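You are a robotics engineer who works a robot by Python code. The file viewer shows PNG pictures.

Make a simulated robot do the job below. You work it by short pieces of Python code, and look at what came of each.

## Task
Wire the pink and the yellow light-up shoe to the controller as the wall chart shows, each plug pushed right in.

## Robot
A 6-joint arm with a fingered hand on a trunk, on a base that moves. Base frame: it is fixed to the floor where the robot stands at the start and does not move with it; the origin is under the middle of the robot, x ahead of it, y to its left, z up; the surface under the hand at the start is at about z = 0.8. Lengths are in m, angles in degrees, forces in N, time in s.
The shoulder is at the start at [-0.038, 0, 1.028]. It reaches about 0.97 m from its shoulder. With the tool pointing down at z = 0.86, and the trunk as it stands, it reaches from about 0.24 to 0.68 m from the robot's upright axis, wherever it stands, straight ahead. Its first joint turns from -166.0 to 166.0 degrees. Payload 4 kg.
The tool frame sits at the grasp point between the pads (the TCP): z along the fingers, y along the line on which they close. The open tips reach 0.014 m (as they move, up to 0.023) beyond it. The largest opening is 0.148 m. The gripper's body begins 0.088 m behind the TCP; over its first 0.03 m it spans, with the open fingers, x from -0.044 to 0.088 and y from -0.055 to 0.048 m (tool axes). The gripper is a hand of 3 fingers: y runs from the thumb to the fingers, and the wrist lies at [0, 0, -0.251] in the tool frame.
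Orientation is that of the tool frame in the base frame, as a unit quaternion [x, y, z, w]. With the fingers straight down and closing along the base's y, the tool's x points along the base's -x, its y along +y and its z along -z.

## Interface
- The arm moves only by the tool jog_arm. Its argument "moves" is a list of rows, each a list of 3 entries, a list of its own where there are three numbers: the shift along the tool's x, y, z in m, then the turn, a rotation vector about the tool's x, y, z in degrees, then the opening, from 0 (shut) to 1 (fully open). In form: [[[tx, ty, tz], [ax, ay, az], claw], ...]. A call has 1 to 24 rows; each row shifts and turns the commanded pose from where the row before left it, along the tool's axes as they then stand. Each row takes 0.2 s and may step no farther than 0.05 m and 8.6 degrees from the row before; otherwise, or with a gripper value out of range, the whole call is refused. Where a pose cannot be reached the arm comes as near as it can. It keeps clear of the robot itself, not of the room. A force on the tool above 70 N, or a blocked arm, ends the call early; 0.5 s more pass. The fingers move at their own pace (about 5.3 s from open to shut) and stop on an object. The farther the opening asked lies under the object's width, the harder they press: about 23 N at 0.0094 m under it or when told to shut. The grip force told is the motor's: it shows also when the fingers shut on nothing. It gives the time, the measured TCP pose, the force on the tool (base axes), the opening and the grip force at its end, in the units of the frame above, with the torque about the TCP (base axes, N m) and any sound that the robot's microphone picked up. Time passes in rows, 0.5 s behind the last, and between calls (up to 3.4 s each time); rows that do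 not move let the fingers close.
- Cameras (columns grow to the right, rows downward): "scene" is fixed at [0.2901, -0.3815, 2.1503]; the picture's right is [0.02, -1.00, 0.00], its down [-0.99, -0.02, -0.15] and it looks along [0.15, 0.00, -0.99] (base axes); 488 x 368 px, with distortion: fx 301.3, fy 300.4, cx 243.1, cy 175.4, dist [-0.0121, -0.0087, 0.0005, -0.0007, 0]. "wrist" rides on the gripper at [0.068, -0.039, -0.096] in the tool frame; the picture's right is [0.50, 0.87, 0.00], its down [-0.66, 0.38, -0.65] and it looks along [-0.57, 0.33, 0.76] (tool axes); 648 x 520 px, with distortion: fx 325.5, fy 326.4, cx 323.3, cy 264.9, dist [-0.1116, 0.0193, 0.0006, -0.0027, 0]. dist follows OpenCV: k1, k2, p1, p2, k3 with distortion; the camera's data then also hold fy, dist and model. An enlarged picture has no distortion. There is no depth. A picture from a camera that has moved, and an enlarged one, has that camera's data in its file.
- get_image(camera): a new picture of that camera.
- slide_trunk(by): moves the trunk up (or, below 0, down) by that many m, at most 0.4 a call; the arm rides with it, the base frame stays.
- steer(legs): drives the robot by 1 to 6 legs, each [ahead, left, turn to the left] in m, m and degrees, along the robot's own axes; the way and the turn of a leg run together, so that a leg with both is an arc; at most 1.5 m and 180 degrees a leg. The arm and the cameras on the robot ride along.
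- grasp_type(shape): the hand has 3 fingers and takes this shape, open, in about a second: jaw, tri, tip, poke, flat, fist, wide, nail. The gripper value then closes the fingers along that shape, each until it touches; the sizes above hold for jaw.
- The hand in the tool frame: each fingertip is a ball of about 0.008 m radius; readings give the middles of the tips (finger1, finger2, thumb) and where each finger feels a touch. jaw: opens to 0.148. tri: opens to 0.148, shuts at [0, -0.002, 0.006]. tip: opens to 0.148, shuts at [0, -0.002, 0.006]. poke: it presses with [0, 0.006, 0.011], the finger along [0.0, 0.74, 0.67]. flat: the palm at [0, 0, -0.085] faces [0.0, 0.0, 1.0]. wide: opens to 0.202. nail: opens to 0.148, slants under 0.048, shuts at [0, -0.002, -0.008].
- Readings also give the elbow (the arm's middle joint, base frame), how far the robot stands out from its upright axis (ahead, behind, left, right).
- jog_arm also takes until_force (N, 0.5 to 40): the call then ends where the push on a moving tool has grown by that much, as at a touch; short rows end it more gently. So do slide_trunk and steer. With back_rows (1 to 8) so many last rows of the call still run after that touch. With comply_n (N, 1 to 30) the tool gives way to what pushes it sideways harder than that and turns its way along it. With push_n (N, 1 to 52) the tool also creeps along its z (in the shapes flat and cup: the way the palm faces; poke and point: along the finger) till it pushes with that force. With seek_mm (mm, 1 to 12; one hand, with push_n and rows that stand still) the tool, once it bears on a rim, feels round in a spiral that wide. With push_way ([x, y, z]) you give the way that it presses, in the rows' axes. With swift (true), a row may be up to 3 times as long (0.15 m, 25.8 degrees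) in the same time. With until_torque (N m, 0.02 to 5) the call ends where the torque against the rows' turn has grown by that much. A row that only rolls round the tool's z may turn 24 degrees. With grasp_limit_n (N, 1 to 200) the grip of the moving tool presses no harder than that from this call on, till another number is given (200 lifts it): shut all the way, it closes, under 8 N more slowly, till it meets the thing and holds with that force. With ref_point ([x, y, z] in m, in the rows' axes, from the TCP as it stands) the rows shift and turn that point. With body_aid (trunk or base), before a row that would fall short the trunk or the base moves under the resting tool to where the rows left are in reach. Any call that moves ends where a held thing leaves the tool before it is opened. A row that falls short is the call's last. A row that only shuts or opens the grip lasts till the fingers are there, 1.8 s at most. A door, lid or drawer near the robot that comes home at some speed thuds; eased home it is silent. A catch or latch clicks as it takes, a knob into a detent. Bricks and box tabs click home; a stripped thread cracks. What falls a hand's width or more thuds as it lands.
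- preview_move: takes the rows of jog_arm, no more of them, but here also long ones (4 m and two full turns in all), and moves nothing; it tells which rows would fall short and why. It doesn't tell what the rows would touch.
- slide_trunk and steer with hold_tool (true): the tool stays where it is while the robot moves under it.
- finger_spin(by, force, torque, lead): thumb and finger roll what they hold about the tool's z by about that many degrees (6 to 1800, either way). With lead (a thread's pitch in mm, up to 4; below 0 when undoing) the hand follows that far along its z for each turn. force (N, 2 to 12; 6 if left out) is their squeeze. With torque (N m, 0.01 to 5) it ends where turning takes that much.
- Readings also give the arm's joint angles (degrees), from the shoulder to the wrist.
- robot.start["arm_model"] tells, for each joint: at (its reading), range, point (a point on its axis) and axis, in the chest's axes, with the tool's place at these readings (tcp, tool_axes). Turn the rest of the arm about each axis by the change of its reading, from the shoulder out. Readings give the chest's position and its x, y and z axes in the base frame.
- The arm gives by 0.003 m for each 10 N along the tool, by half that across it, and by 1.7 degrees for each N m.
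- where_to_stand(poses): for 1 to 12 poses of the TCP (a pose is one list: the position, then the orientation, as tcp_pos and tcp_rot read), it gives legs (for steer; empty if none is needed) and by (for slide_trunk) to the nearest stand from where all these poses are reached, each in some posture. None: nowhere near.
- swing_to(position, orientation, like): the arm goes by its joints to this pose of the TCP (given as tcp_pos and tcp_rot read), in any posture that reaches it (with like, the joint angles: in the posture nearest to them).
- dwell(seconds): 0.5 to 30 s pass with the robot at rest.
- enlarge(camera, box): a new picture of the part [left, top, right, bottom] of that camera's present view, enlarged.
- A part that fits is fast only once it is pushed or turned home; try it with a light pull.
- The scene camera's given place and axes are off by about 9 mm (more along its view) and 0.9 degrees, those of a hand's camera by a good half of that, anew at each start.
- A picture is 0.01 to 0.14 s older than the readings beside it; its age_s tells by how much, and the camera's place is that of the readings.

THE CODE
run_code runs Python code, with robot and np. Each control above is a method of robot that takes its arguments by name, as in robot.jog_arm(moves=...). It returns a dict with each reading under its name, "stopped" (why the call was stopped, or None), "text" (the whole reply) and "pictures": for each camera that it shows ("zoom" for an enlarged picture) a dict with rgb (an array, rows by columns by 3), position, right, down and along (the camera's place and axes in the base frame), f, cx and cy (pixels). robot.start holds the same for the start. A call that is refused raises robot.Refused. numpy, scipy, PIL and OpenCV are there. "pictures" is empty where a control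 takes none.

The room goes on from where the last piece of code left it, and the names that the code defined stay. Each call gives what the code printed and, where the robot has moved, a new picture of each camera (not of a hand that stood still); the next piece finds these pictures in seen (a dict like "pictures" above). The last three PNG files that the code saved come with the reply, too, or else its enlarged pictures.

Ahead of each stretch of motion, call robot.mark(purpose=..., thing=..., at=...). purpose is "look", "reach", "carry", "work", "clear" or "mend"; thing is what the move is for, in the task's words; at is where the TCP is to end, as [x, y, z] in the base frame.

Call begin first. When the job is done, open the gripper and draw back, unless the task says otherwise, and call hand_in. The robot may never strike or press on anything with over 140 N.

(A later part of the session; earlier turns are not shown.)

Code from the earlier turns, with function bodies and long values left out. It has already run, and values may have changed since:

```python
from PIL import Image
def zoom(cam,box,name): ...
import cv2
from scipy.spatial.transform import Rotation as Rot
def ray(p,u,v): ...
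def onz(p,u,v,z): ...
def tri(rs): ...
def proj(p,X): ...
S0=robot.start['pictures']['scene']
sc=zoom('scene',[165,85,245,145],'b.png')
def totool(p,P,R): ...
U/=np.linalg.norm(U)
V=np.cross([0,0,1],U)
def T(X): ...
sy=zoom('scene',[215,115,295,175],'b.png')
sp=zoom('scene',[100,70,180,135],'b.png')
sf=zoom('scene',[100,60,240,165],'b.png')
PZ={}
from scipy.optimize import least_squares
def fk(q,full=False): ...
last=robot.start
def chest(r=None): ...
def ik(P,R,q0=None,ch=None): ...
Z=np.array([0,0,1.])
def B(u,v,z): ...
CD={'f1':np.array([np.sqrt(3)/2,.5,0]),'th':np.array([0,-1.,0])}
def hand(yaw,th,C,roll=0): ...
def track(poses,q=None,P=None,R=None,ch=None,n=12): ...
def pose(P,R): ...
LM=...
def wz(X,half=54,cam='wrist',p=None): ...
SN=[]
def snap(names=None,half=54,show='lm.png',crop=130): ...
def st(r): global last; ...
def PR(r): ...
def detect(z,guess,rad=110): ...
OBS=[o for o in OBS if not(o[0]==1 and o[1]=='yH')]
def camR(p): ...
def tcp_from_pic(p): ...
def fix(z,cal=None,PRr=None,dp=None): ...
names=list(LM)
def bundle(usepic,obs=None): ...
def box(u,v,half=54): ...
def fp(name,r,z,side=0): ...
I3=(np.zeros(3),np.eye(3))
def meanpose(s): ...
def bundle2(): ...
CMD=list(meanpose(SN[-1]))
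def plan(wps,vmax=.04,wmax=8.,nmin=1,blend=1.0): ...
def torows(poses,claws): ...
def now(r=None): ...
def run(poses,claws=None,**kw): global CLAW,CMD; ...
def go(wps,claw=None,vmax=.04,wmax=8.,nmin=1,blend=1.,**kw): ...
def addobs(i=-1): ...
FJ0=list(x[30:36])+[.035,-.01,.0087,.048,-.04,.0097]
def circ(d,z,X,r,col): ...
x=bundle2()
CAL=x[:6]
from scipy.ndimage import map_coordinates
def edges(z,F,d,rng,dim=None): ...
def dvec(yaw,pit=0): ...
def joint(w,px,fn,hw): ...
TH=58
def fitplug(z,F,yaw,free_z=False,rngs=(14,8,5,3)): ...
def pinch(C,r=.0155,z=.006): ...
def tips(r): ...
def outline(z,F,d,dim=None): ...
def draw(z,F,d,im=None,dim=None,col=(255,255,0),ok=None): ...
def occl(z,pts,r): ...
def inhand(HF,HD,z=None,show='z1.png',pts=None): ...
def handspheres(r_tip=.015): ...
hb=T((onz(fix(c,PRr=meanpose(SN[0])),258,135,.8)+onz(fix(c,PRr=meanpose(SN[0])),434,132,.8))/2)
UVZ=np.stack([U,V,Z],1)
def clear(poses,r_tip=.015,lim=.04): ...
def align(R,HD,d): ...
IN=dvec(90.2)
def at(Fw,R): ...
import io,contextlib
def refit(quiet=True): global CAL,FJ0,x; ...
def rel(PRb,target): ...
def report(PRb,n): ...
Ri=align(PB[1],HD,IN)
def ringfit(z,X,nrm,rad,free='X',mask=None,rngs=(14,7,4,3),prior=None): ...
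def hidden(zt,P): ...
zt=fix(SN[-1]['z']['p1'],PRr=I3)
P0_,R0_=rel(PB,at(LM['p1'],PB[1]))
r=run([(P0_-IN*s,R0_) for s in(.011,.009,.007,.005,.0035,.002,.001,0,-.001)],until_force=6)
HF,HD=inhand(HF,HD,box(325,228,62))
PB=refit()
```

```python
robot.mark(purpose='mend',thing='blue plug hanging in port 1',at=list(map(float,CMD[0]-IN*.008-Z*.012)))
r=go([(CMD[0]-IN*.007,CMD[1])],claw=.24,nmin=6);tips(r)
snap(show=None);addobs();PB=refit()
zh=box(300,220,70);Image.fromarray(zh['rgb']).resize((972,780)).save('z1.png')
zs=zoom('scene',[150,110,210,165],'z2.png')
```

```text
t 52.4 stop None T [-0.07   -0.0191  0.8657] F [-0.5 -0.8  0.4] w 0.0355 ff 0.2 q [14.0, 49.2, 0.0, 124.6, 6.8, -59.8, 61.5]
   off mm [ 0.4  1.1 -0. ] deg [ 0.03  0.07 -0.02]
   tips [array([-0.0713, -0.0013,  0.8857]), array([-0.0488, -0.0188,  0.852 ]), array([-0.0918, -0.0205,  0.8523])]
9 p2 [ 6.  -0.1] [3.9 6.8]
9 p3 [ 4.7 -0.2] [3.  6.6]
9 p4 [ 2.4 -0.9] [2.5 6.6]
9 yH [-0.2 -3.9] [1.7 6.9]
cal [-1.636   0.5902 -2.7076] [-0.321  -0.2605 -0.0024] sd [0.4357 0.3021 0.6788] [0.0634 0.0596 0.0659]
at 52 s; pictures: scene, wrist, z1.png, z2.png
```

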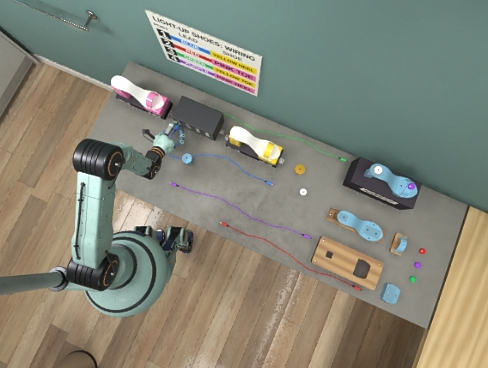

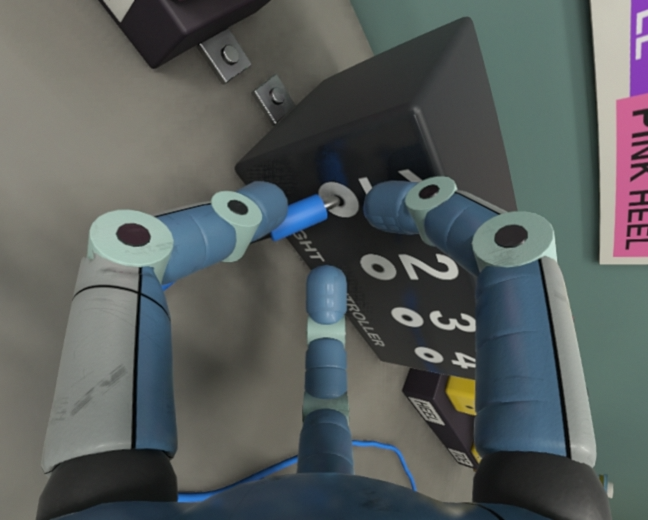

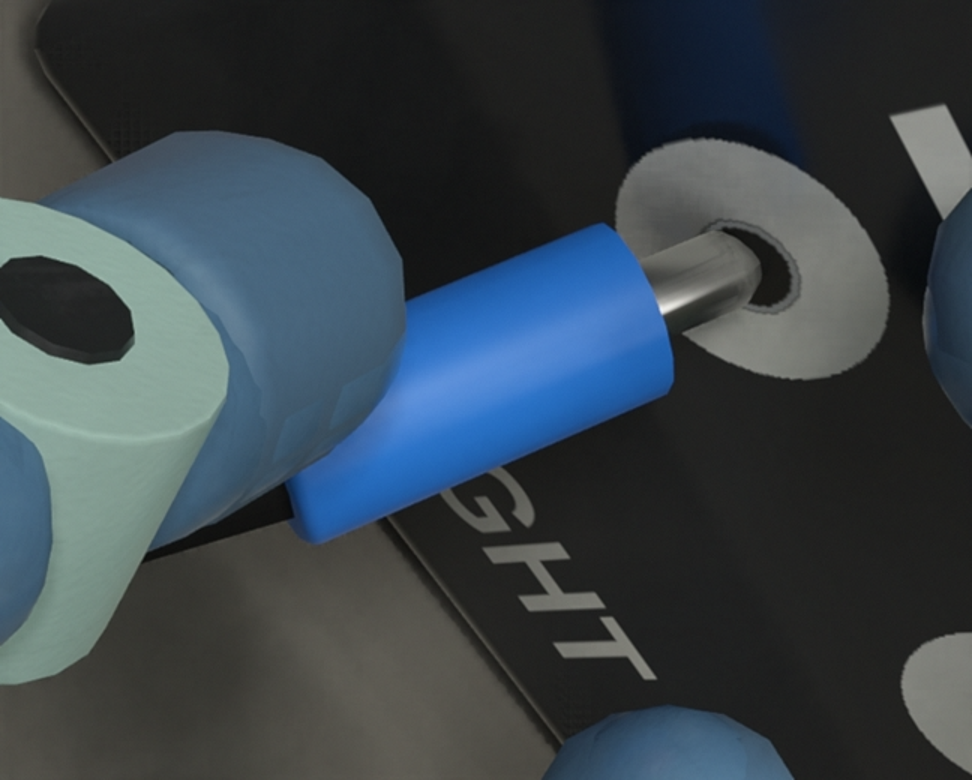

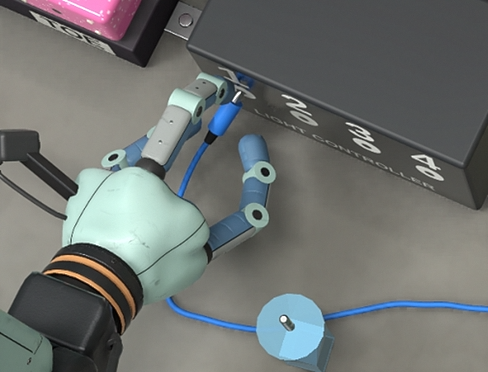

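```python
def fitfree(z,F,d,mask=None,rngs=(25,14,8,4,3),tries=8,spread=1.,use=('side','front','cone','end')):
    a1=np.cross(d,Z);a1/=np.linalg.norm(a1);a2=np.cross(d,a1)
    def get(y):
        dd=d+a1*y[3]+a2*y[4];dd/=np.linalg.norm(dd);return F-d*.01+y[:3]+dd*.01,dd
    best=None;rs=np.random.RandomState(0)
    for tr in range(tries):
        y=np.zeros(5) if tr==0 else rs.randn(5)*[.001,.001,.001,.1,.1]*spread
        for rng in rngs:
            e,n,ok,K=edges(z,*get(y),rng);vis=np.isin(K,use)
            if mask is not None:vis&=~mask(outline(z,*get(y))[0])
            ok&=vis
            s=least_squares(lambda y:np.r_[((proj(z,outline(z,*get(y))[0])-e)*n).sum(1)[ok],y[:3]/.004*(rng/3)**2],y,x_scale=[1e-3]*3+[.05]*2,loss='soft_l1' if rng>5 else 'cauchy',f_scale=rng/5,max_nfev=15);y=s.x
        res=s.fun[:-3];sc=np.exp(-res**2/.5).sum()
        if best is None or sc>best[0]:best=(sc,y,ok,np.median(abs(res)),vis.sum())
    sc,y,ok,m,nv=best;F_,d_=get(y);print('score',round(sc,1),'of',nv,'med',round(m,2),'F',T(F_),'yaw',np.degrees(np.arctan2(d_@V,d_@U)).round(1),'pitch',np.degrees(np.arcsin(d_[2])).round(1));return F_,d_,ok
zw=fix(zh,PRr=PB);zt=fix(zh,PRr=I3);d0=dvec(90,35)
Fh,dh,ok=fitfree(zw,LM['p1']-d0*.0085,d0,mask=lambda P:occl(zt,(P-PB[0])@PB[1],last))
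print('pin ball centre',((Fh+dh*.00695-LM['p1'])@UVZ*1000).round(1))
draw(zw,Fh,dh,ok=ok).resize((972,780)).save('z1.png')
```

```text
score 26.5 of 62 med 0.27 F [-0.0735  0.0028  0.8511] yaw 71.0 pitch 26.9
pin ball centre [-1.2 -1.8 -0.9]
at 52 s; pictures: z1.png
```

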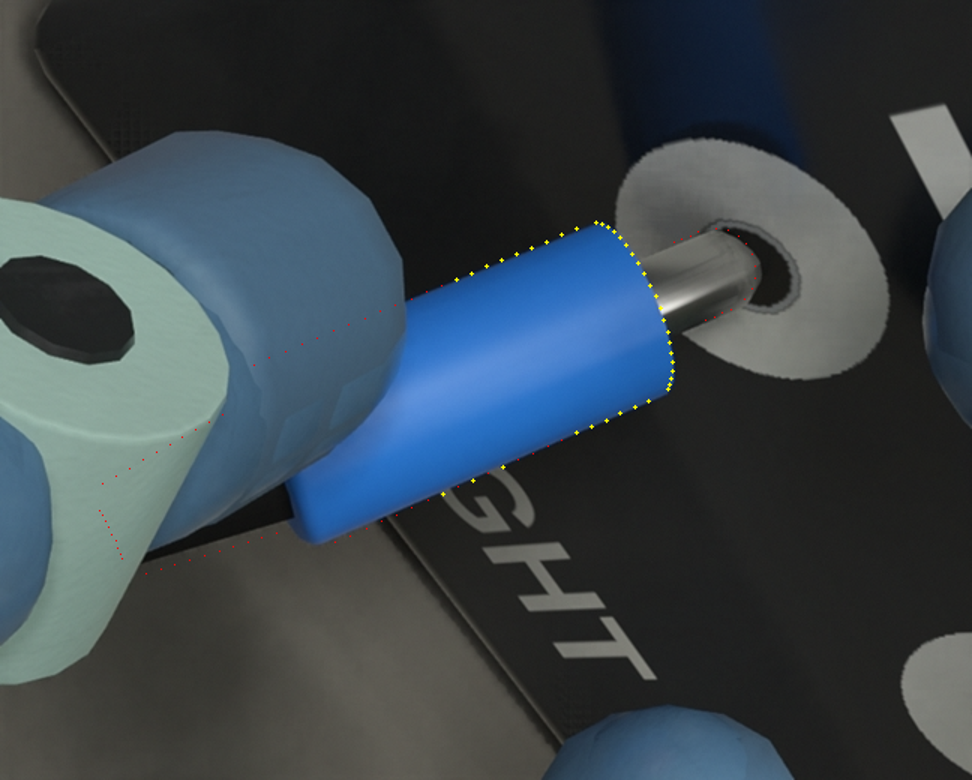

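```python
mk=lambda P:occl(zt,(P-PB[0])@PB[1],last)
Fh,dh,ok=fitfree(zw,Fh,dh,mask=mk,rngs=(12,8,8,6,6,4,3),spread=.6)
Fh,dh,ok=fitfree(zw,Fh,dh,mask=mk,rngs=(8,6,6,4,3),spread=.3)
print('pin ball centre',((Fh+dh*.00695-LM['p1'])@UVZ*1000).round(1))
draw(zw,Fh,dh,ok=ok).resize((972,780)).save('z1.png')
# scene camera mount from the fitted landmarks
SO=[(sc,(90,238),LM['p1']),(sc,(146,262),LM['p2']),(sc,(203,287),LM['p3']),(sc,(260,312),LM['p4']),(sy,(118,179),LM['yH']),(sy,(314,279),LM['yT']),(sp,(315,239),LM['pT']),(sp,(143,146),LM['pH']),
(PZ['blueL'],(211,164),B(-.2443,-.0689,.806)),(PZ['redL'],(211,159),B(.2826,-.3131,.806)),(sf,(302,343),B(hb[0],hb[1],.901))]
SCAL=np.zeros(6)
def sfix(z,cal=None):
    cal=SCAL if cal is None else cal;q=dict(z);q['position']=z['position']+cal[:3];q['right'],q['down'],q['along']=(Rot.from_rotvec(cal[3:]).as_matrix()@camR(z)).T;return q
def scal():
    global SCAL
    s=least_squares(lambda y:np.r_[np.concatenate([(proj(sfix(z,y),X)[0]-px)/z['f']*1.35/.0007 for z,px,X in SO]),y[:3]/.009,y[3:]/.015],np.zeros(6),x_scale=1e-3);SCAL=s.x;print(SCAL,(s.fun*.7).round(1))
scal()
u_,v_=proj(sfix(S0),Fh-dh*.012)[0];zs=robot.enlarge(camera='scene',box=[int(u_-20),int(v_-15),int(u_+20),int(v_+15)])['pictures']['zoom']
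draw(sfix(zs),Fh,dh,ok=np.zeros(200,bool)).resize((976,744)).save('z2.png')
```

```text
score 48.5 of 53 med 0.07 F [-0.0729  0.0036  0.8506] yaw 71.0 pitch 30.3
score 48.7 of 53 med 0.03 F [-0.0729  0.0037  0.8506] yaw 71.0 pitch 30.5
pin ball centre [-0.6 -1.1 -1.1]
[-0.0061  0.0022  0.0003 -0.0044 -0.011  -0.0059] [-0.3 -0.1  0.2  0.3  0.  -0.   0.1 -0.3  0.7 -0.5 -0.4  3.  -0.7  0.1 -0.5  0.2  1.  -0.   1.9 -1.3 -1.9 -1.4 -0.5  0.2  0.  -0.2 -0.5 -0.3]
at 52 s; pictures: z1.png, z2.png
```

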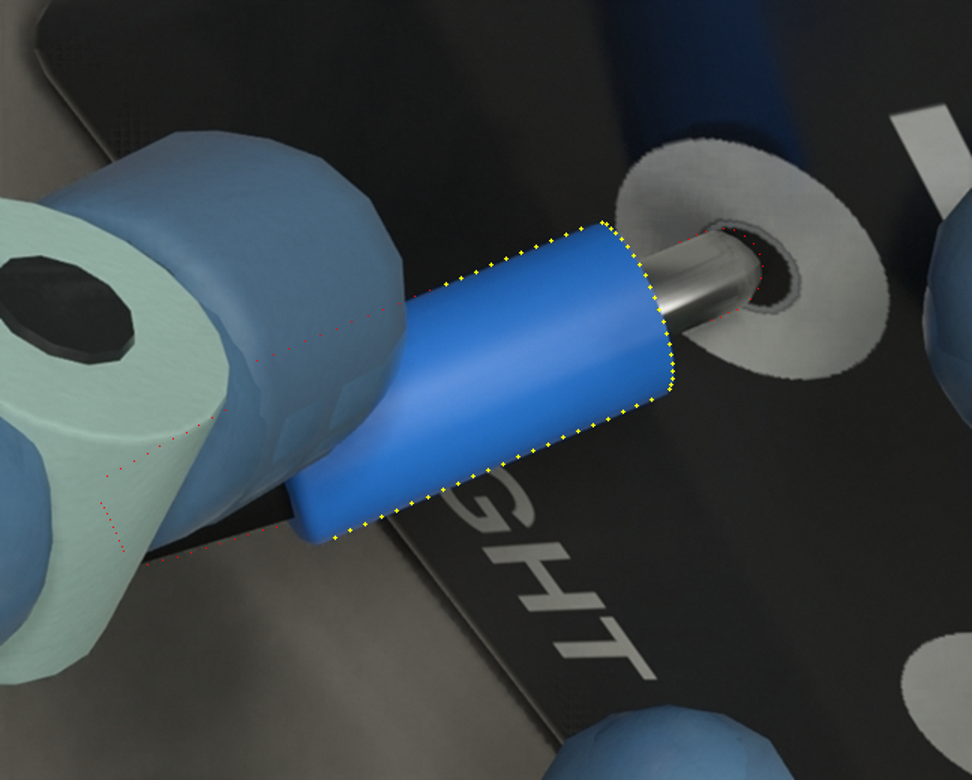

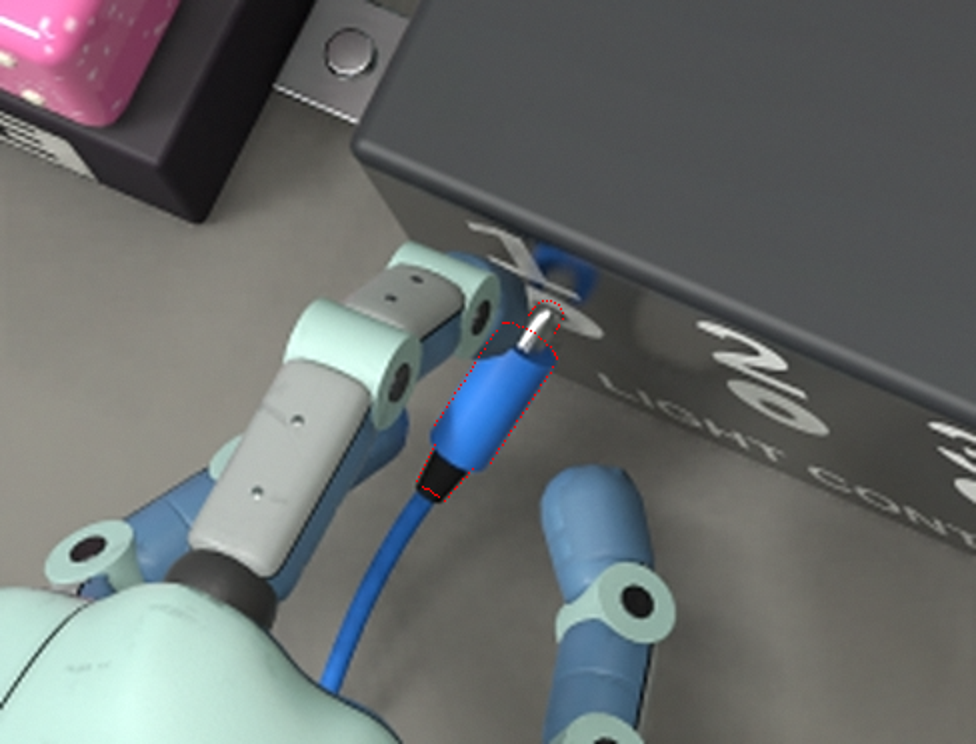

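```python
R=hand(74,77,'f1');tp=-CD['f1']*.003+Z*.006
tg=rel(PB,(Fh-dh*.018-R@tp,R));ps=plan([tg],vmax=.008,wmax=5);clear(ps,.024);print(ik(*tg))
run(ps,.19)
r=run([tuple(CMD)]*4,.02,grasp_limit_n=5);tips(r);print(r['fingertips'])
P,R_=now();HF,HD=R_.T@(Fh-P),R_.T@dh
HF,HD=inhand(HF,HD,box(320,228,62))
```

```text
clear {'ctrl': (0.0063, 0, 0), 'pbase': (0.0241, 7, 21), 'ptoe': (0.038, 7, 21), 'heel': (0.0344, 0, 17), 'table': (0.0177, 7, 21)} 8
(array([  1.4615,  63.1881,   0.    , 114.8628,  37.2366, -79.9956,  62.4842]), np.float64(1.2446302101580083e-15))
t 54.5 stop None T [-0.08   -0.0176  0.846 ] F [-0.6  0.3 -0.6] w 0.0278 ff 0.0 q [1.6, 63.0, 0.0, 115.0, 37.1, -79.7, 62.4]
   off mm [-0.3 -0.5 -0.7] deg [-0.31 -0.04 -0.01]
t 56.0 stop None T [-0.0796 -0.0191  0.8472] F [0.2 0.3 2.7] w 0.0118 ff 5.2 q [1.6, 63.1, 0.0, 115.0, 37.1, -80.0, 62.4]
   off mm [-0.6 -1.4  0.3] deg [-0.01 -0.1  -0.01]
   tips [array([-0.0779, -0.0093,  0.8585]), array([-0.0673, -0.0167,  0.8391]), array([-0.0895, -0.0106,  0.8386])]
   touch [(array([-0.0748, -0.0027,  0.8549]), array([-2.2,  0.1,  7.8])), (array([-0.0734, -0.0167,  0.8405]), array([ 3.8, -4.6, -2. ])), (array([-0.0839, -0.0135,  0.8383]), array([-3.6,  5. , -1.1]))]
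[[0.0123, 0.0067, 0.0062], [-0.011, 0.0074, 0.0065], [0.0001, -0.0128, 0.0063]]
in hand: score 40.5 of 52 med 0.22 shift mm [ 0.5  0.6 -1.1] turn [ 0.2 -2.9] F [0.0077 0.0056 0.021 ] d [0.543  0.3595 0.7589]
at 56 s; pictures: scene, wrist, z1.png
```

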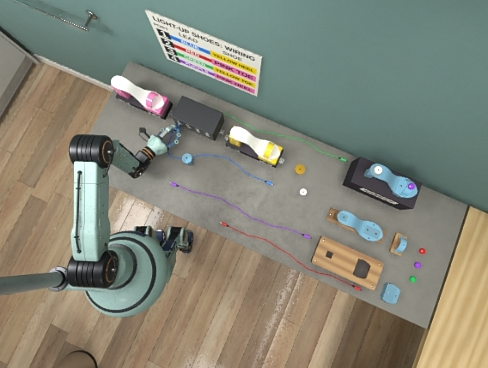

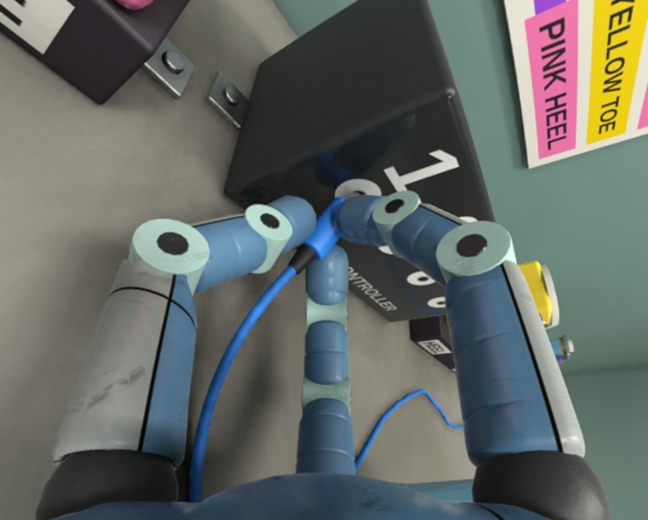

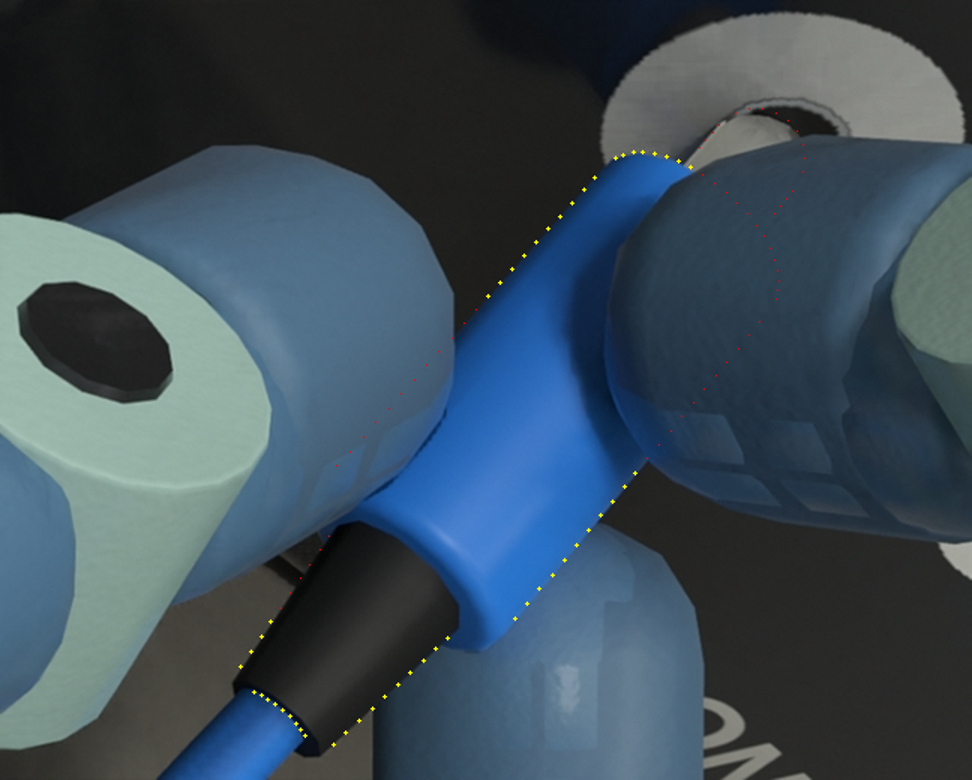

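```python
P,R_=now();ball=HF+HD*.00695
print('ball',((P+R_@ball-LM['p1'])@UVZ*1000).round(1))
bc=CMD[0]+CMD[1]@ball;Ri=align(R_,HD,IN);rv=Rot.from_matrix(Ri@R_.T).as_rotvec();ps=[]
for s in (1-np.cos(np.linspace(0,np.pi,10)[1:]))/2:
    Rs=Rot.from_rotvec(rv*s).as_matrix()@CMD[1];ps.append((bc+s*(.0006*U+.0011*V+.0016*Z)-Rs@ball,Rs))
r=run(ps);tips(r);print(r['fingertips'])
HF,HD=inhand(HF,HD,box(322,225,62));snap(show=None);addobs();PB=refit();report(PB,'p1')
```

```text
ball [-0.7 -1.4 -1.3]
t 58.3 stop None T [-0.0701 -0.017   0.8621] F [-0.2 -0.7  2. ] w 0.0127 ff 5.2 q [13.7, 44.4, 0.0, 121.4, 10.4, -40.8, 54.9]
   off mm [ 0.   0.3 -0.2] deg [ 0.04 -0.2   0.09]
   tips [array([-0.0722, -0.0046,  0.8675]), array([-0.058 , -0.0172,  0.853 ]), array([-0.0824, -0.0188,  0.8524])]
   touch [(array([-0.0707,  0.0002,  0.8596]), array([-3.2, -0.4,  8.8])), (array([-0.0638, -0.0168,  0.8542]), array([ 4.3, -4.1, -0.5])), (array([-0.0763, -0.0179,  0.8533]), array([-2.4,  5.8,  0.1]))]
[[0.0116, 0.0055, 0.0056], [-0.0123, 0.0064, 0.0056], [0.0003, -0.0146, 0.0046]]
in hand: score 40.8 of 53 med 0.28 shift mm [-0.4 -0.5  0. ] turn [-0.6 -0.7] F [0.007  0.0051 0.0212] d [0.5291 0.3634 0.7668]
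10 p2 [ 4.4 -9.3] [3.2 6.6]
10 p3 [ 3.4 -8.1] [2.4 6.5]
10 p4 [ 3.  -6.5] [1.9 6.7]
cal [-1.7344  0.667  -2.6575] [-0.3178 -0.2701 -0.0068] sd [0.4203 0.288  0.6686] [0.0629 0.0584 0.0657]
pin tip - socket mm [ 0.9  3.  -1. ] yaw 89.6 pitch -0.7
at 58 s; pictures: scene, wrist, z1.png
```

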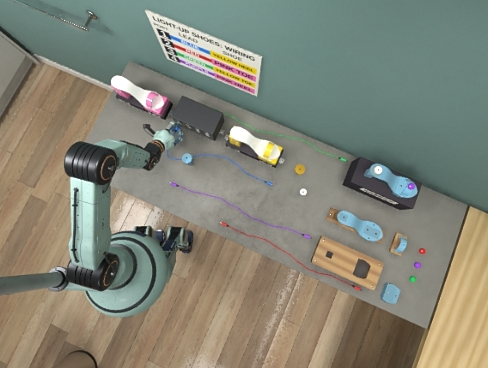

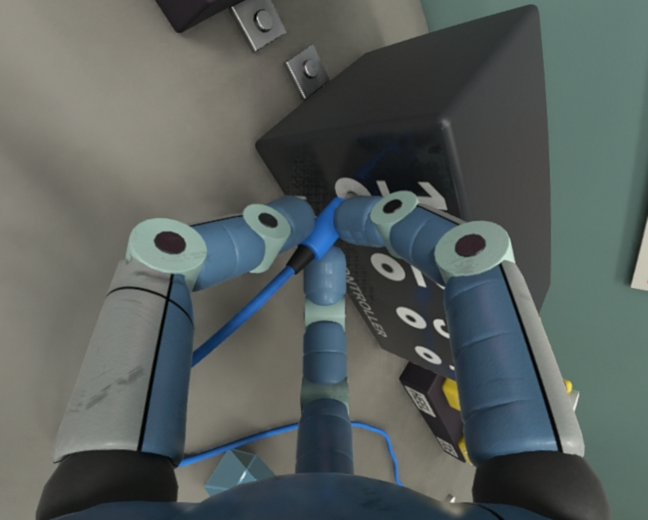

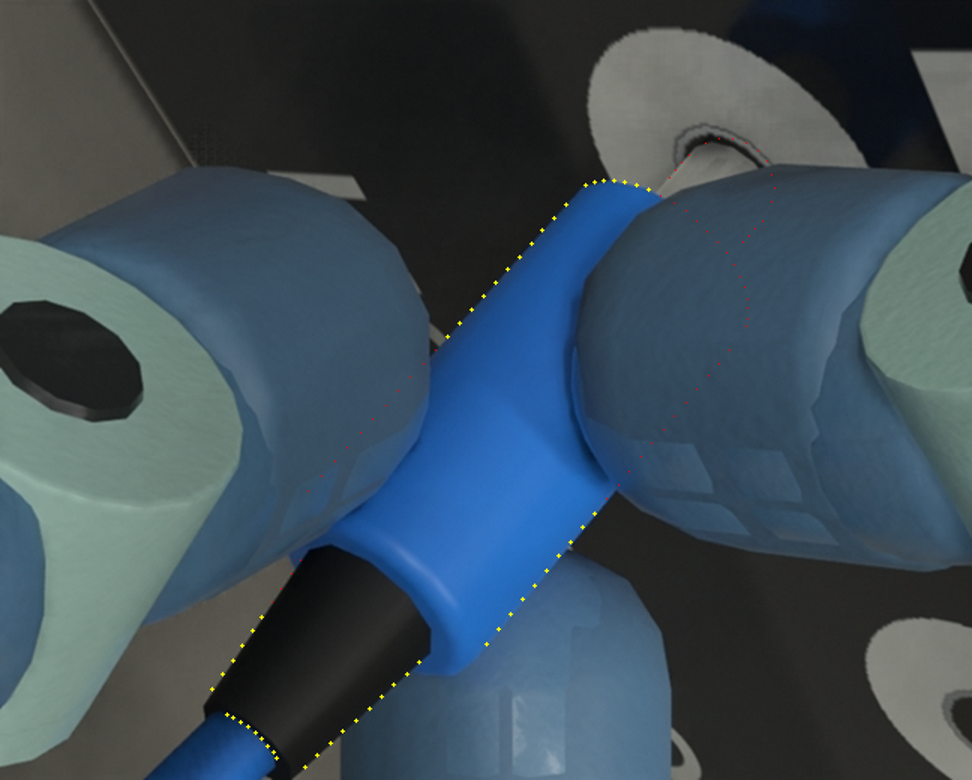

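```python
robot.mark(purpose='work',thing='push the blue plug into port 1',at=list(map(float,CMD[0]+IN*.007)))
def snd(r):
    for l in r['text'].split('\n'):
        if any(k in l.lower() for k in('sound','click','thud','heard','snap')):print('   >>',l)
for k in range(3):
    r=run([(CMD[0]+IN*.002,CMD[1])]*2,0.0,grasp_limit_n=12);snd(r)
    HF,HD=inhand(HF,HD,box(322,225,62));snap(show=None);addobs();PB=refit();report(PB,'p1')
    if -np.array(r['force'])@IN>9 or r['stopped']:break
tips(r)
```

```text
t 59.1 stop None T [-0.0701 -0.0171  0.8641] F [-0.  -3.   3.5] w 0.0128 ff 12.0 q [13.7, 44.3, 0.0, 121.3, 10.4, -40.6, 54.9]
   off mm [-0.1 -1.4  1.6] deg [ 0.06 -0.17  0.16]
in hand: score 35.1 of 50 med 0.3 shift mm [-0.3  0.1 -0.8] turn [ 0.3 -3.8] F [0.0059 0.0045 0.0212] d [0.4888 0.3294 0.8078]
11 p2 [ 1.  -1.8] [3.2 6.7]
11 p3 [ 1.5 -1.2] [2.4 6.6]
11 p4 [ 2.1 -1.1] [1.9 6.7]
cal [-1.791   0.7147 -2.6252] [-0.3133 -0.2764 -0.0096] sd [0.4089 0.278  0.6617] [0.0626 0.0575 0.0656]
pin tip - socket mm [ 0.7  3.  -0.9] yaw 90.0 pitch -4.5
t 59.6 stop None T [-0.07   -0.016   0.8637] F [ 0.1 -4.4  4.7] w 0.0128 ff 11.7 q [13.7, 44.4, 0.0, 121.1, 10.5, -40.5, 54.8]
   off mm [ 0.2 -2.4  1.9] deg [ 0.12 -0.17  0.09]
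in hand: score 40.8 of 51 med 0.27 shift mm [ 0.1 -0.2 -0.3] turn [-0.5 -0.2] F [0.0058 0.0045 0.021 ] d [0.482  0.3349 0.8096]
12 p2 [5.6 1.8] [3.1 6.7]
12 p3 [4.7 1.8] [2.4 6.6]
12 p4 [4.4 1.7] [1.9 6.7]
cal [-1.7905  0.723  -2.6605] [-0.312  -0.2801 -0.0118] sd [0.4016 0.2714 0.6564] [0.0623 0.0569 0.0654]
pin tip - socket mm [ 0.7  3.9 -0.8] yaw 89.4 pitch -4.6
t 60.3 stop None T [-0.0707 -0.0155  0.8632] F [ 0.6 -6.4  4.4] w 0.0128 ff 11.9 q [13.7, 44.4, 0.0, 120.8, 10.6, -40.2, 54.8]
   off mm [-1.2 -2.5  1.2] deg [ 0.11 -0.15  0.1 ]
in hand: score 35.5 of 49 med 0.26 shift mm [-0.3 -0.2 -0. ] turn [-0.7 -0.1] F [0.0053 0.0045 0.021 ] d [0.4734 0.3438 0.811 ]
13 p2 [ -4.9 -12. ] [3.1 6.6]
13 p3 [ -3.9 -10. ] [2.4 6.6]
13 p4 [-3.6 -8.5] [1.9 6.8]
cal [-1.8586  0.7657 -2.583 ] [-0.3103 -0.2822 -0.0119] sd [0.3978 0.2677 0.655 ] [0.0623 0.0566 0.0654]
pin tip - socket mm [ 0.6  5.  -0.8] yaw 88.7 pitch -4.7
   tips [array([-0.0728, -0.0044,  0.8689]), array([-0.0602, -0.014 ,  0.8553]), array([-0.0821, -0.0144,  0.8538])]
   touch [(array([-0.0707,  0.0009,  0.8611]), array([-3.2,  0.3,  9.1])), (array([-0.0654, -0.0134,  0.856 ]), array([ 3.7, -3.8,  0. ])), (array([-0.0765, -0.0146,  0.8554]), array([-2.3,  5.2, -1.1]))]
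at 60 s; pictures: scene, wrist, z1.png
```

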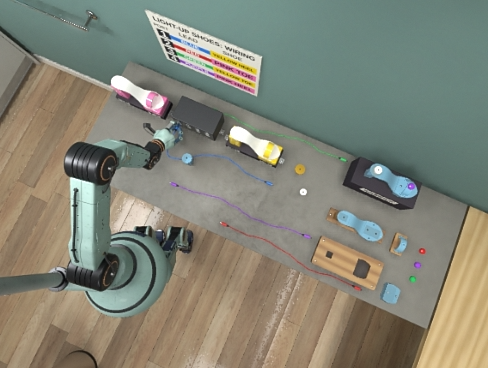

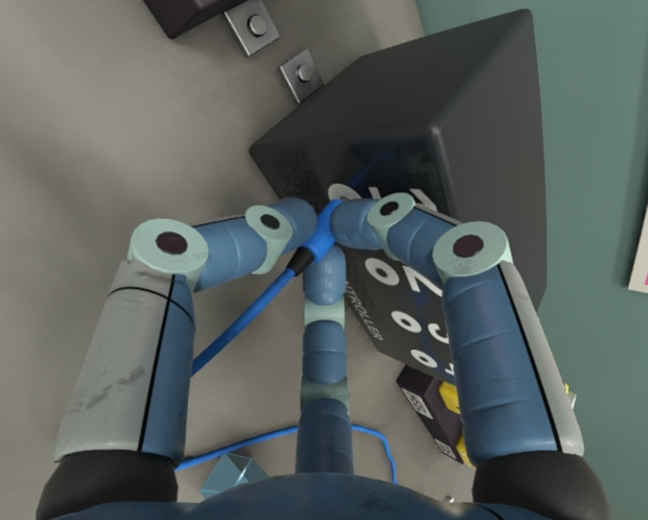

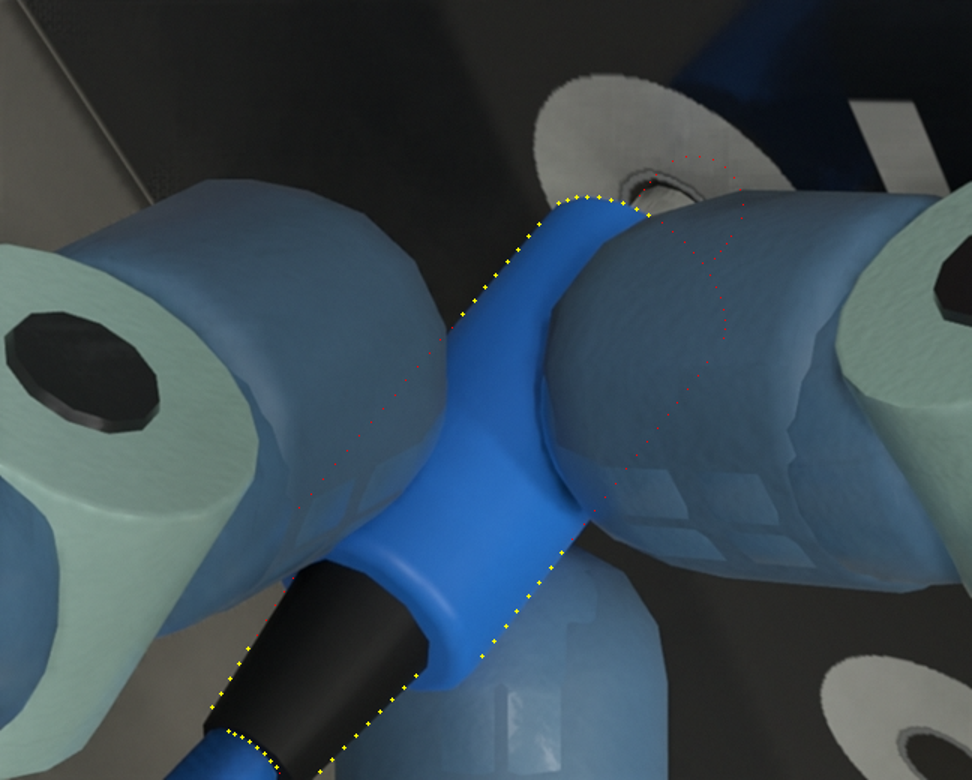

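```python
def localpose(show=False):
    """pose of the hand from the sockets now in view, the map held fixed"""
    snap(show=None);k=len(OBS)
    with contextlib.redirect_stdout(io.StringIO()):addobs()
    ob=OBS[k:];del OBS[k:];s=SN[-1];MP=meanpose(s)
    if not ob:print('no landmark');return MP
    so=least_squares(lambda D:np.r_[np.concatenate([(proj(fix(s['z'][n],None,MP,D),LM[n])[0]-px)/1.5 for i,n,px in ob]),D/[.0006,.0006,.0006,.001,.001,.001]],np.zeros(6),x_scale=1e-3)
    return MP[0]+so.x[:3],Rot.from_rotvec(so.x[3:]).as_matrix()@MP[1]
for k in range(3):
    r=run([(CMD[0]+IN*.002-Z*.0005,CMD[1])]*2,0.0,grasp_limit_n=12);snd(r)
    HF,HD=inhand(HF,HD,box(322,225,62));PB=localpose();report(PB,'p1')
    if -np.array(r['force'])@IN>13 or r['stopped']:break
tips(r);print(r['text'])
```

```text
t 60.7 stop None T [-0.0701 -0.0123  0.8632] F [ -0.4 -10.3   7.4] w 0.0127 ff 12.0 q [13.7, 44.6, 0.0, 120.5, 10.6, -40.0, 54.7]
   off mm [-0.1 -3.2  1.7] deg [ 0.08 -0.22  0.11]
in hand: score 35.2 of 48 med 0.21 shift mm [-0.2 -0.5 -0.2] turn [-1.   0.8] F [0.0051 0.0044 0.0206] d [0.4715 0.3647 0.8029]
pin tip - socket mm [ 1.1  6.  -1.1] yaw 87.7 pitch -4.0
t 61.4 stop None T [-0.0713 -0.0131  0.8637] F [ -0.3 -11.7   7.5] w 0.0131 ff 11.8 q [13.8, 44.6, 0.0, 120.3, 10.5, -39.9, 54.7]
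   off mm [-1.2 -5.1  3. ] deg [ 0.12 -0.18  0.13]
in hand: score 34.4 of 46 med 0.2 shift mm [ 0.1 -0.5 -0.4] turn [-0.2  0.1] F [0.0051 0.004  0.0202] d [0.4701 0.3683 0.8021]
pin tip - socket mm [ 0.2  6.  -0.4] yaw 87.5 pitch -3.9
t 62.2 stop None T [-0.0699 -0.0101  0.8642] F [ 0.3 -8.5  9.3] w 0.0131 ff 12.0 q [13.8, 44.9, 0.0, 119.9, 10.5, -39.9, 54.7]
   off mm [ 0.2 -4.3  3.3] deg [ 0.27 -0.21  0.15]
   >> heard: snap
in hand: score 40.6 of 47 med 0.15 shift mm [ 0.3  0.1 -0. ] turn [0. 0.] F [0.0054 0.0041 0.0202] d [0.4703 0.3681 0.8021]
pin tip - socket mm [ 0.7  9.1 -0.8] yaw 87.5 pitch -3.7
   tips [array([-0.072 ,  0.0003,  0.87  ]), array([-0.0591, -0.0107,  0.8553]), array([-0.0807, -0.0102,  0.8543])]
   touch [(array([-0.0685,  0.0053,  0.862 ]), array([-4.3,  1.2,  8.9])), (array([-0.065 , -0.0092,  0.8548]), array([ 3.8, -4.5,  1.4])), (array([-0.0763, -0.0109,  0.8549]), array([-2.5,  3.6, -0.9]))]
clock: 62.2
tcp_pos: [0.7019, -0.0862, 0.8642]
tcp_rot: [0.903, 0.088, 0.366, 0.205]
force: [-7.9, 3.1, 9.3]
wrist_torque: [-0.07, -0.19, -0.03]
grip_width: 0.0131
finger_force: 12.0
shape: tip
fingertips: [[0.0106, 0.0049, 0.0035], [-0.0118, 0.0051, 0.0047], [0.0001, -0.0129, 0.0055]]
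touch: [[0.0063, 0.0061, 0.0124], [-0.008, 0.0006, 0.0061], [-0.0024, -0.0093, 0.0046]]
joint angles: [13.8, 44.9, 0.0, 119.9, 10.5, -39.9, 54.7]
elbow: [0.4382, 0.0205, 1.36]
joints allow a turn about the tool's z of: [110.0, -220.0]
trunk travel left (down, up): [-0.298, 0.019]
robot x, y, heading: [0.148, 0.0891, -0.0]
stands out: [0.579, 0.26, 0.356, 0.26]
chest position: [0.1007, 0.091, 1.1526]
chest axes: [[0.9949, 0.0014, -0.1007], [-0.0014, 1.0, -0.0005], [0.1007, 0.0006, 0.9949]]
heard: snap
at 62 s; pictures: scene, wrist, z1.png
```

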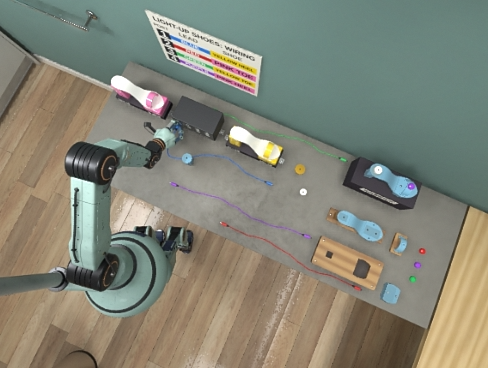

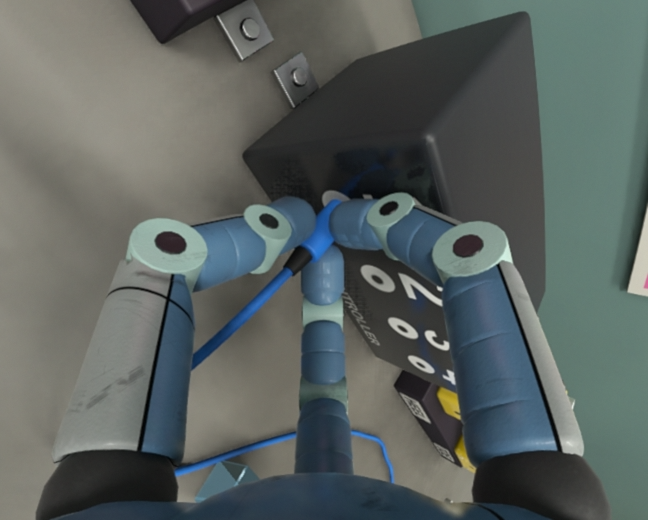

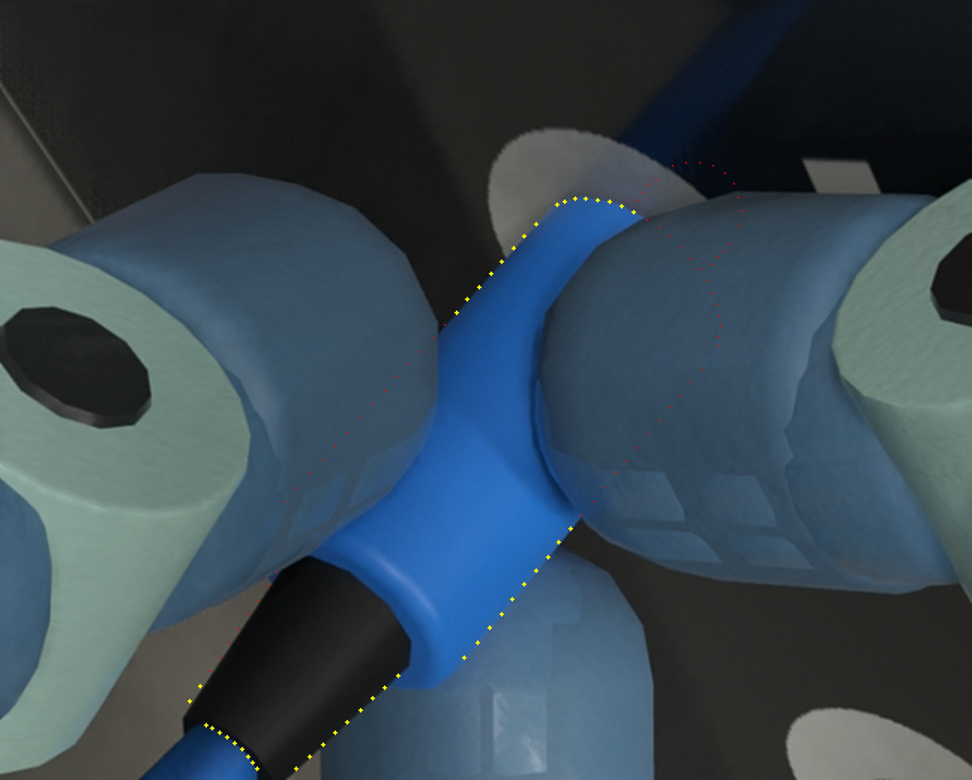

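```python
r=run([(CMD[0]+IN*.0012+Z*.002,CMD[1])]*2);snd(r)
HF,HD=inhand(HF,HD,box(322,225,62));PB=localpose();report(PB,'p1')
r=run([(CMD[0]-IN*s,CMD[1]) for s in(.003,.006,.0075,.0075)],grasp_limit_n=6);snd(r)
HF,HD=inhand(HF,HD,box(322,225,62));PB=localpose();report(PB,'p1')
```

```text
t 62.7 stop None T [-0.0707 -0.0101  0.8643] F [-0.6 -9.6  5.1] w 0.0124 ff 12.1 q [13.9, 44.6, 0.0, 119.7, 10.6, -39.3, 54.6]
   off mm [-1.2 -4.9  1.9] deg [ 0.07 -0.13  0.12]
in hand: score 35.3 of 48 med 0.21 shift mm [-0.1  0.1  0.1] turn [ 0.4 -1.2] F [0.0051 0.0039 0.0206] d [0.4613 0.3517 0.8145]
pin tip - socket mm [ 0.1  9.4 -0.4] yaw 88.0 pitch -5.1
t 63.9 stop None T [-0.0715 -0.0113  0.8624] F [0.7 1.9 1.6] w 0.0119 ff 6.6 q [13.7, 44.6, 0.0, 120.3, 10.6, -40.0, 54.7]
   off mm [-1.2  0.7  0.5] deg [ 0.14 -0.17  0.09]
in hand: score 40.2 of 51 med 0.2 shift mm [0.7 1.4 1.5] turn [0.7 1.4] F [0.0063 0.0054 0.0218] d [0.4849 0.3539 0.7998]
pin tip - socket mm [ 0.5  9.7 -0.8] yaw 88.6 pitch -3.6
at 64 s; pictures: scene, wrist, z1.png
```

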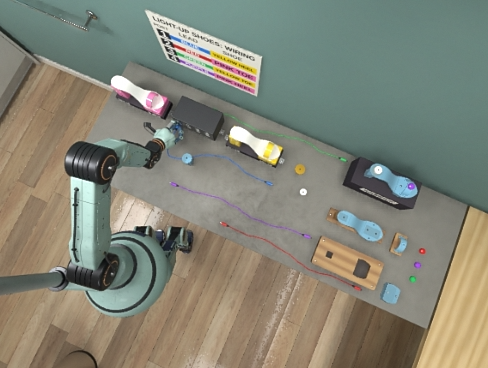

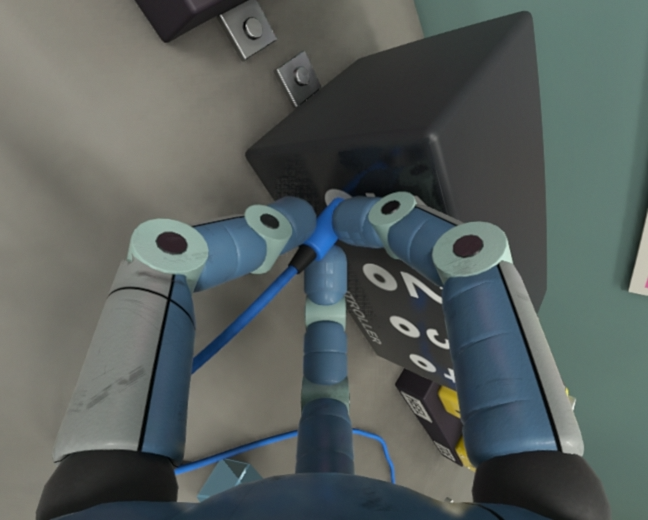

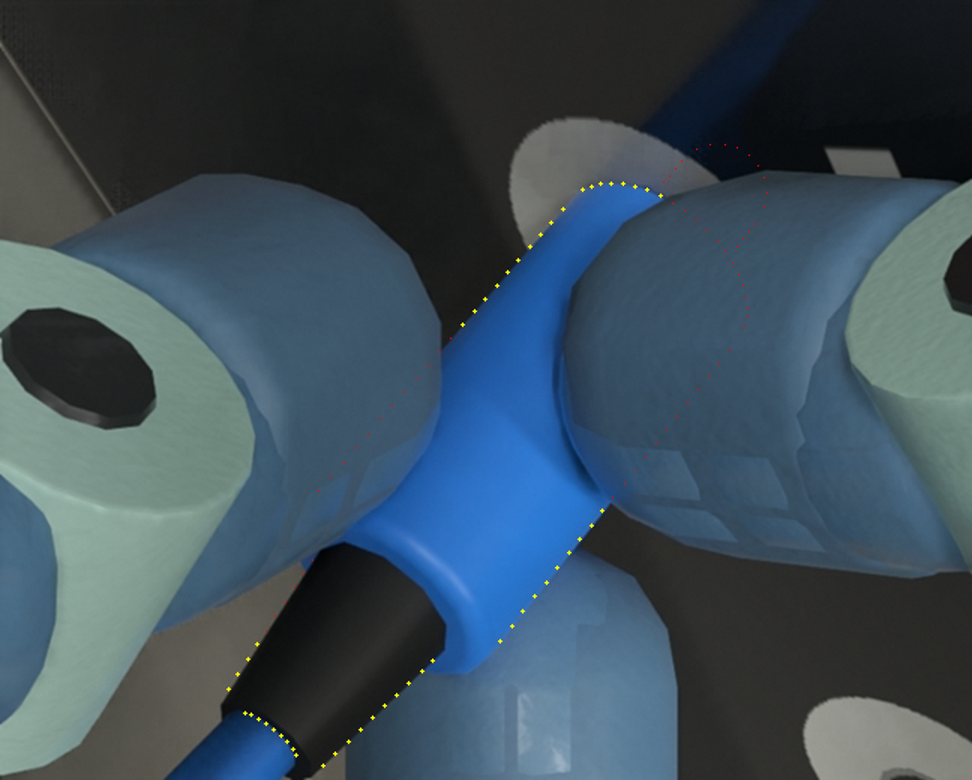

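```python
HUE=dict(blue=107,purple=139,red=0,green=68)
def szoom(X,half=20):
    u_,v_=proj(sfix(S0),X)[0];return sfix(robot.enlarge(camera='scene',box=[int(u_-half),int(v_-half*.75),int(u_+half),int(v_+half*.75)])['pictures']['zoom'])
def cmask(rgb,col):
    h=cv2.cvtColor(rgb,cv2.COLOR_RGB2HSV).astype(int);dh=np.abs((h[...,0]-HUE[col]+90)%180-90);return((dh<11)&(h[...,1]>85)&(h[...,2]>70)).astype(np.uint8)
def locate(col,X,half=20,show='z2.png'):
    z=szoom(X,half);k=int(z['f']/1.35*.008)|1;m=cv2.morphologyEx(cmask(z['rgb'],col),cv2.MORPH_CLOSE,np.ones((5,5)));m=cv2.morphologyEx(m,cv2.MORPH_OPEN,cv2.getStructuringElement(cv2.MORPH_ELLIPSE,(k,k)))
    n,lab,stats,cen=cv2.connectedComponentsWithStats(m);i=1+stats[1:,4].argmax();ys,xs=np.nonzero(lab==i);Pn=np.array([onz(z,a_,b_,.806) for a_,b_ in zip(xs,ys)]);c_=Pn.mean(0);d=np.linalg.eigh(np.cov(Pn.T))[1][:,2]
    val=lambda X:z['rgb'][tuple(proj(z,X)[0].round().astype(int)[::-1])].astype(int).sum()
    if val(c_+d*.018)<val(c_-d*.018):d=-d
    F=c_+d*.013;yw=np.degrees(np.arctan2(d@V,d@U));F,yw=fitplug(z,F,yw,rngs=(4,3,3));draw(z,F,dvec(yw),ok=np.zeros(200,bool)).save(show);return F,yw
def grasp_pose(F,yw,C='f1',th=None,back=.020):
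    R=hand(yw,th or TH,C);G=F-dvec(yw)*back;G[2]=.8085;return G-R@pinch(C,.0133),R
TH=57
F,yw=locate('purple',B(.015,-.246,.806));Pg,R=grasp_pose(F,yw)
robot.mark(purpose='clear',thing='blue plug in port 1',at=list(map(float,CMD[0]-IN*.02+Z*.03)))
run([(CMD[0],CMD[1]),(CMD[0]-IN*.001,CMD[1])],.125)
Pb=CMD[0].copy();go([(Pb-IN*.012+Z*.018,CMD[1])],vmax=.012);zc=box(300,230,70);Image.fromarray(zc['rgb']).save('z3.png')
ps=plan([(Pb-IN*.04+Z*.075,hand(92,50,'f1')),(B(-.04,-.21,.92),hand(150,TH,'f1')),(Pg+.05*Z,R),(Pg+.012*Z,R)],vmax=.035);cl=clear(ps,.02)
```

```text
plug [   0.0021   -0.2467    0.806  -177.4314] 0.55 65
t 65.2 stop None T [-0.0706 -0.0132  0.8626] F [-0.7  0.2 -0.2] w 0.0186 ff 0.0 q [13.7, 44.6, 0.0, 120.5, 10.5, -40.0, 54.7]
   off mm [-0.3 -0.7 -0.7] deg [-0.07 -0.15  0.21]
t 66.1 stop None T [-0.071  -0.0248  0.8815] F [ 0.2 -0.2  0.2] w 0.0198 ff 0.1 q [13.5, 41.1, 0.0, 123.9, 10.8, -39.9, 54.6]
   off mm [-1.  -0.7  0.9] deg [-0.05 -0.19  0.16]
clear {'ctrl': (0.0129, 0, 0), 'heel': (0.0364, 8, 12), 'screw': (0.0358, 6, 15), 'table': (0.0087, 17, 12)} 18
at 66 s; pictures: scene, wrist, z2.png, z3.png
```

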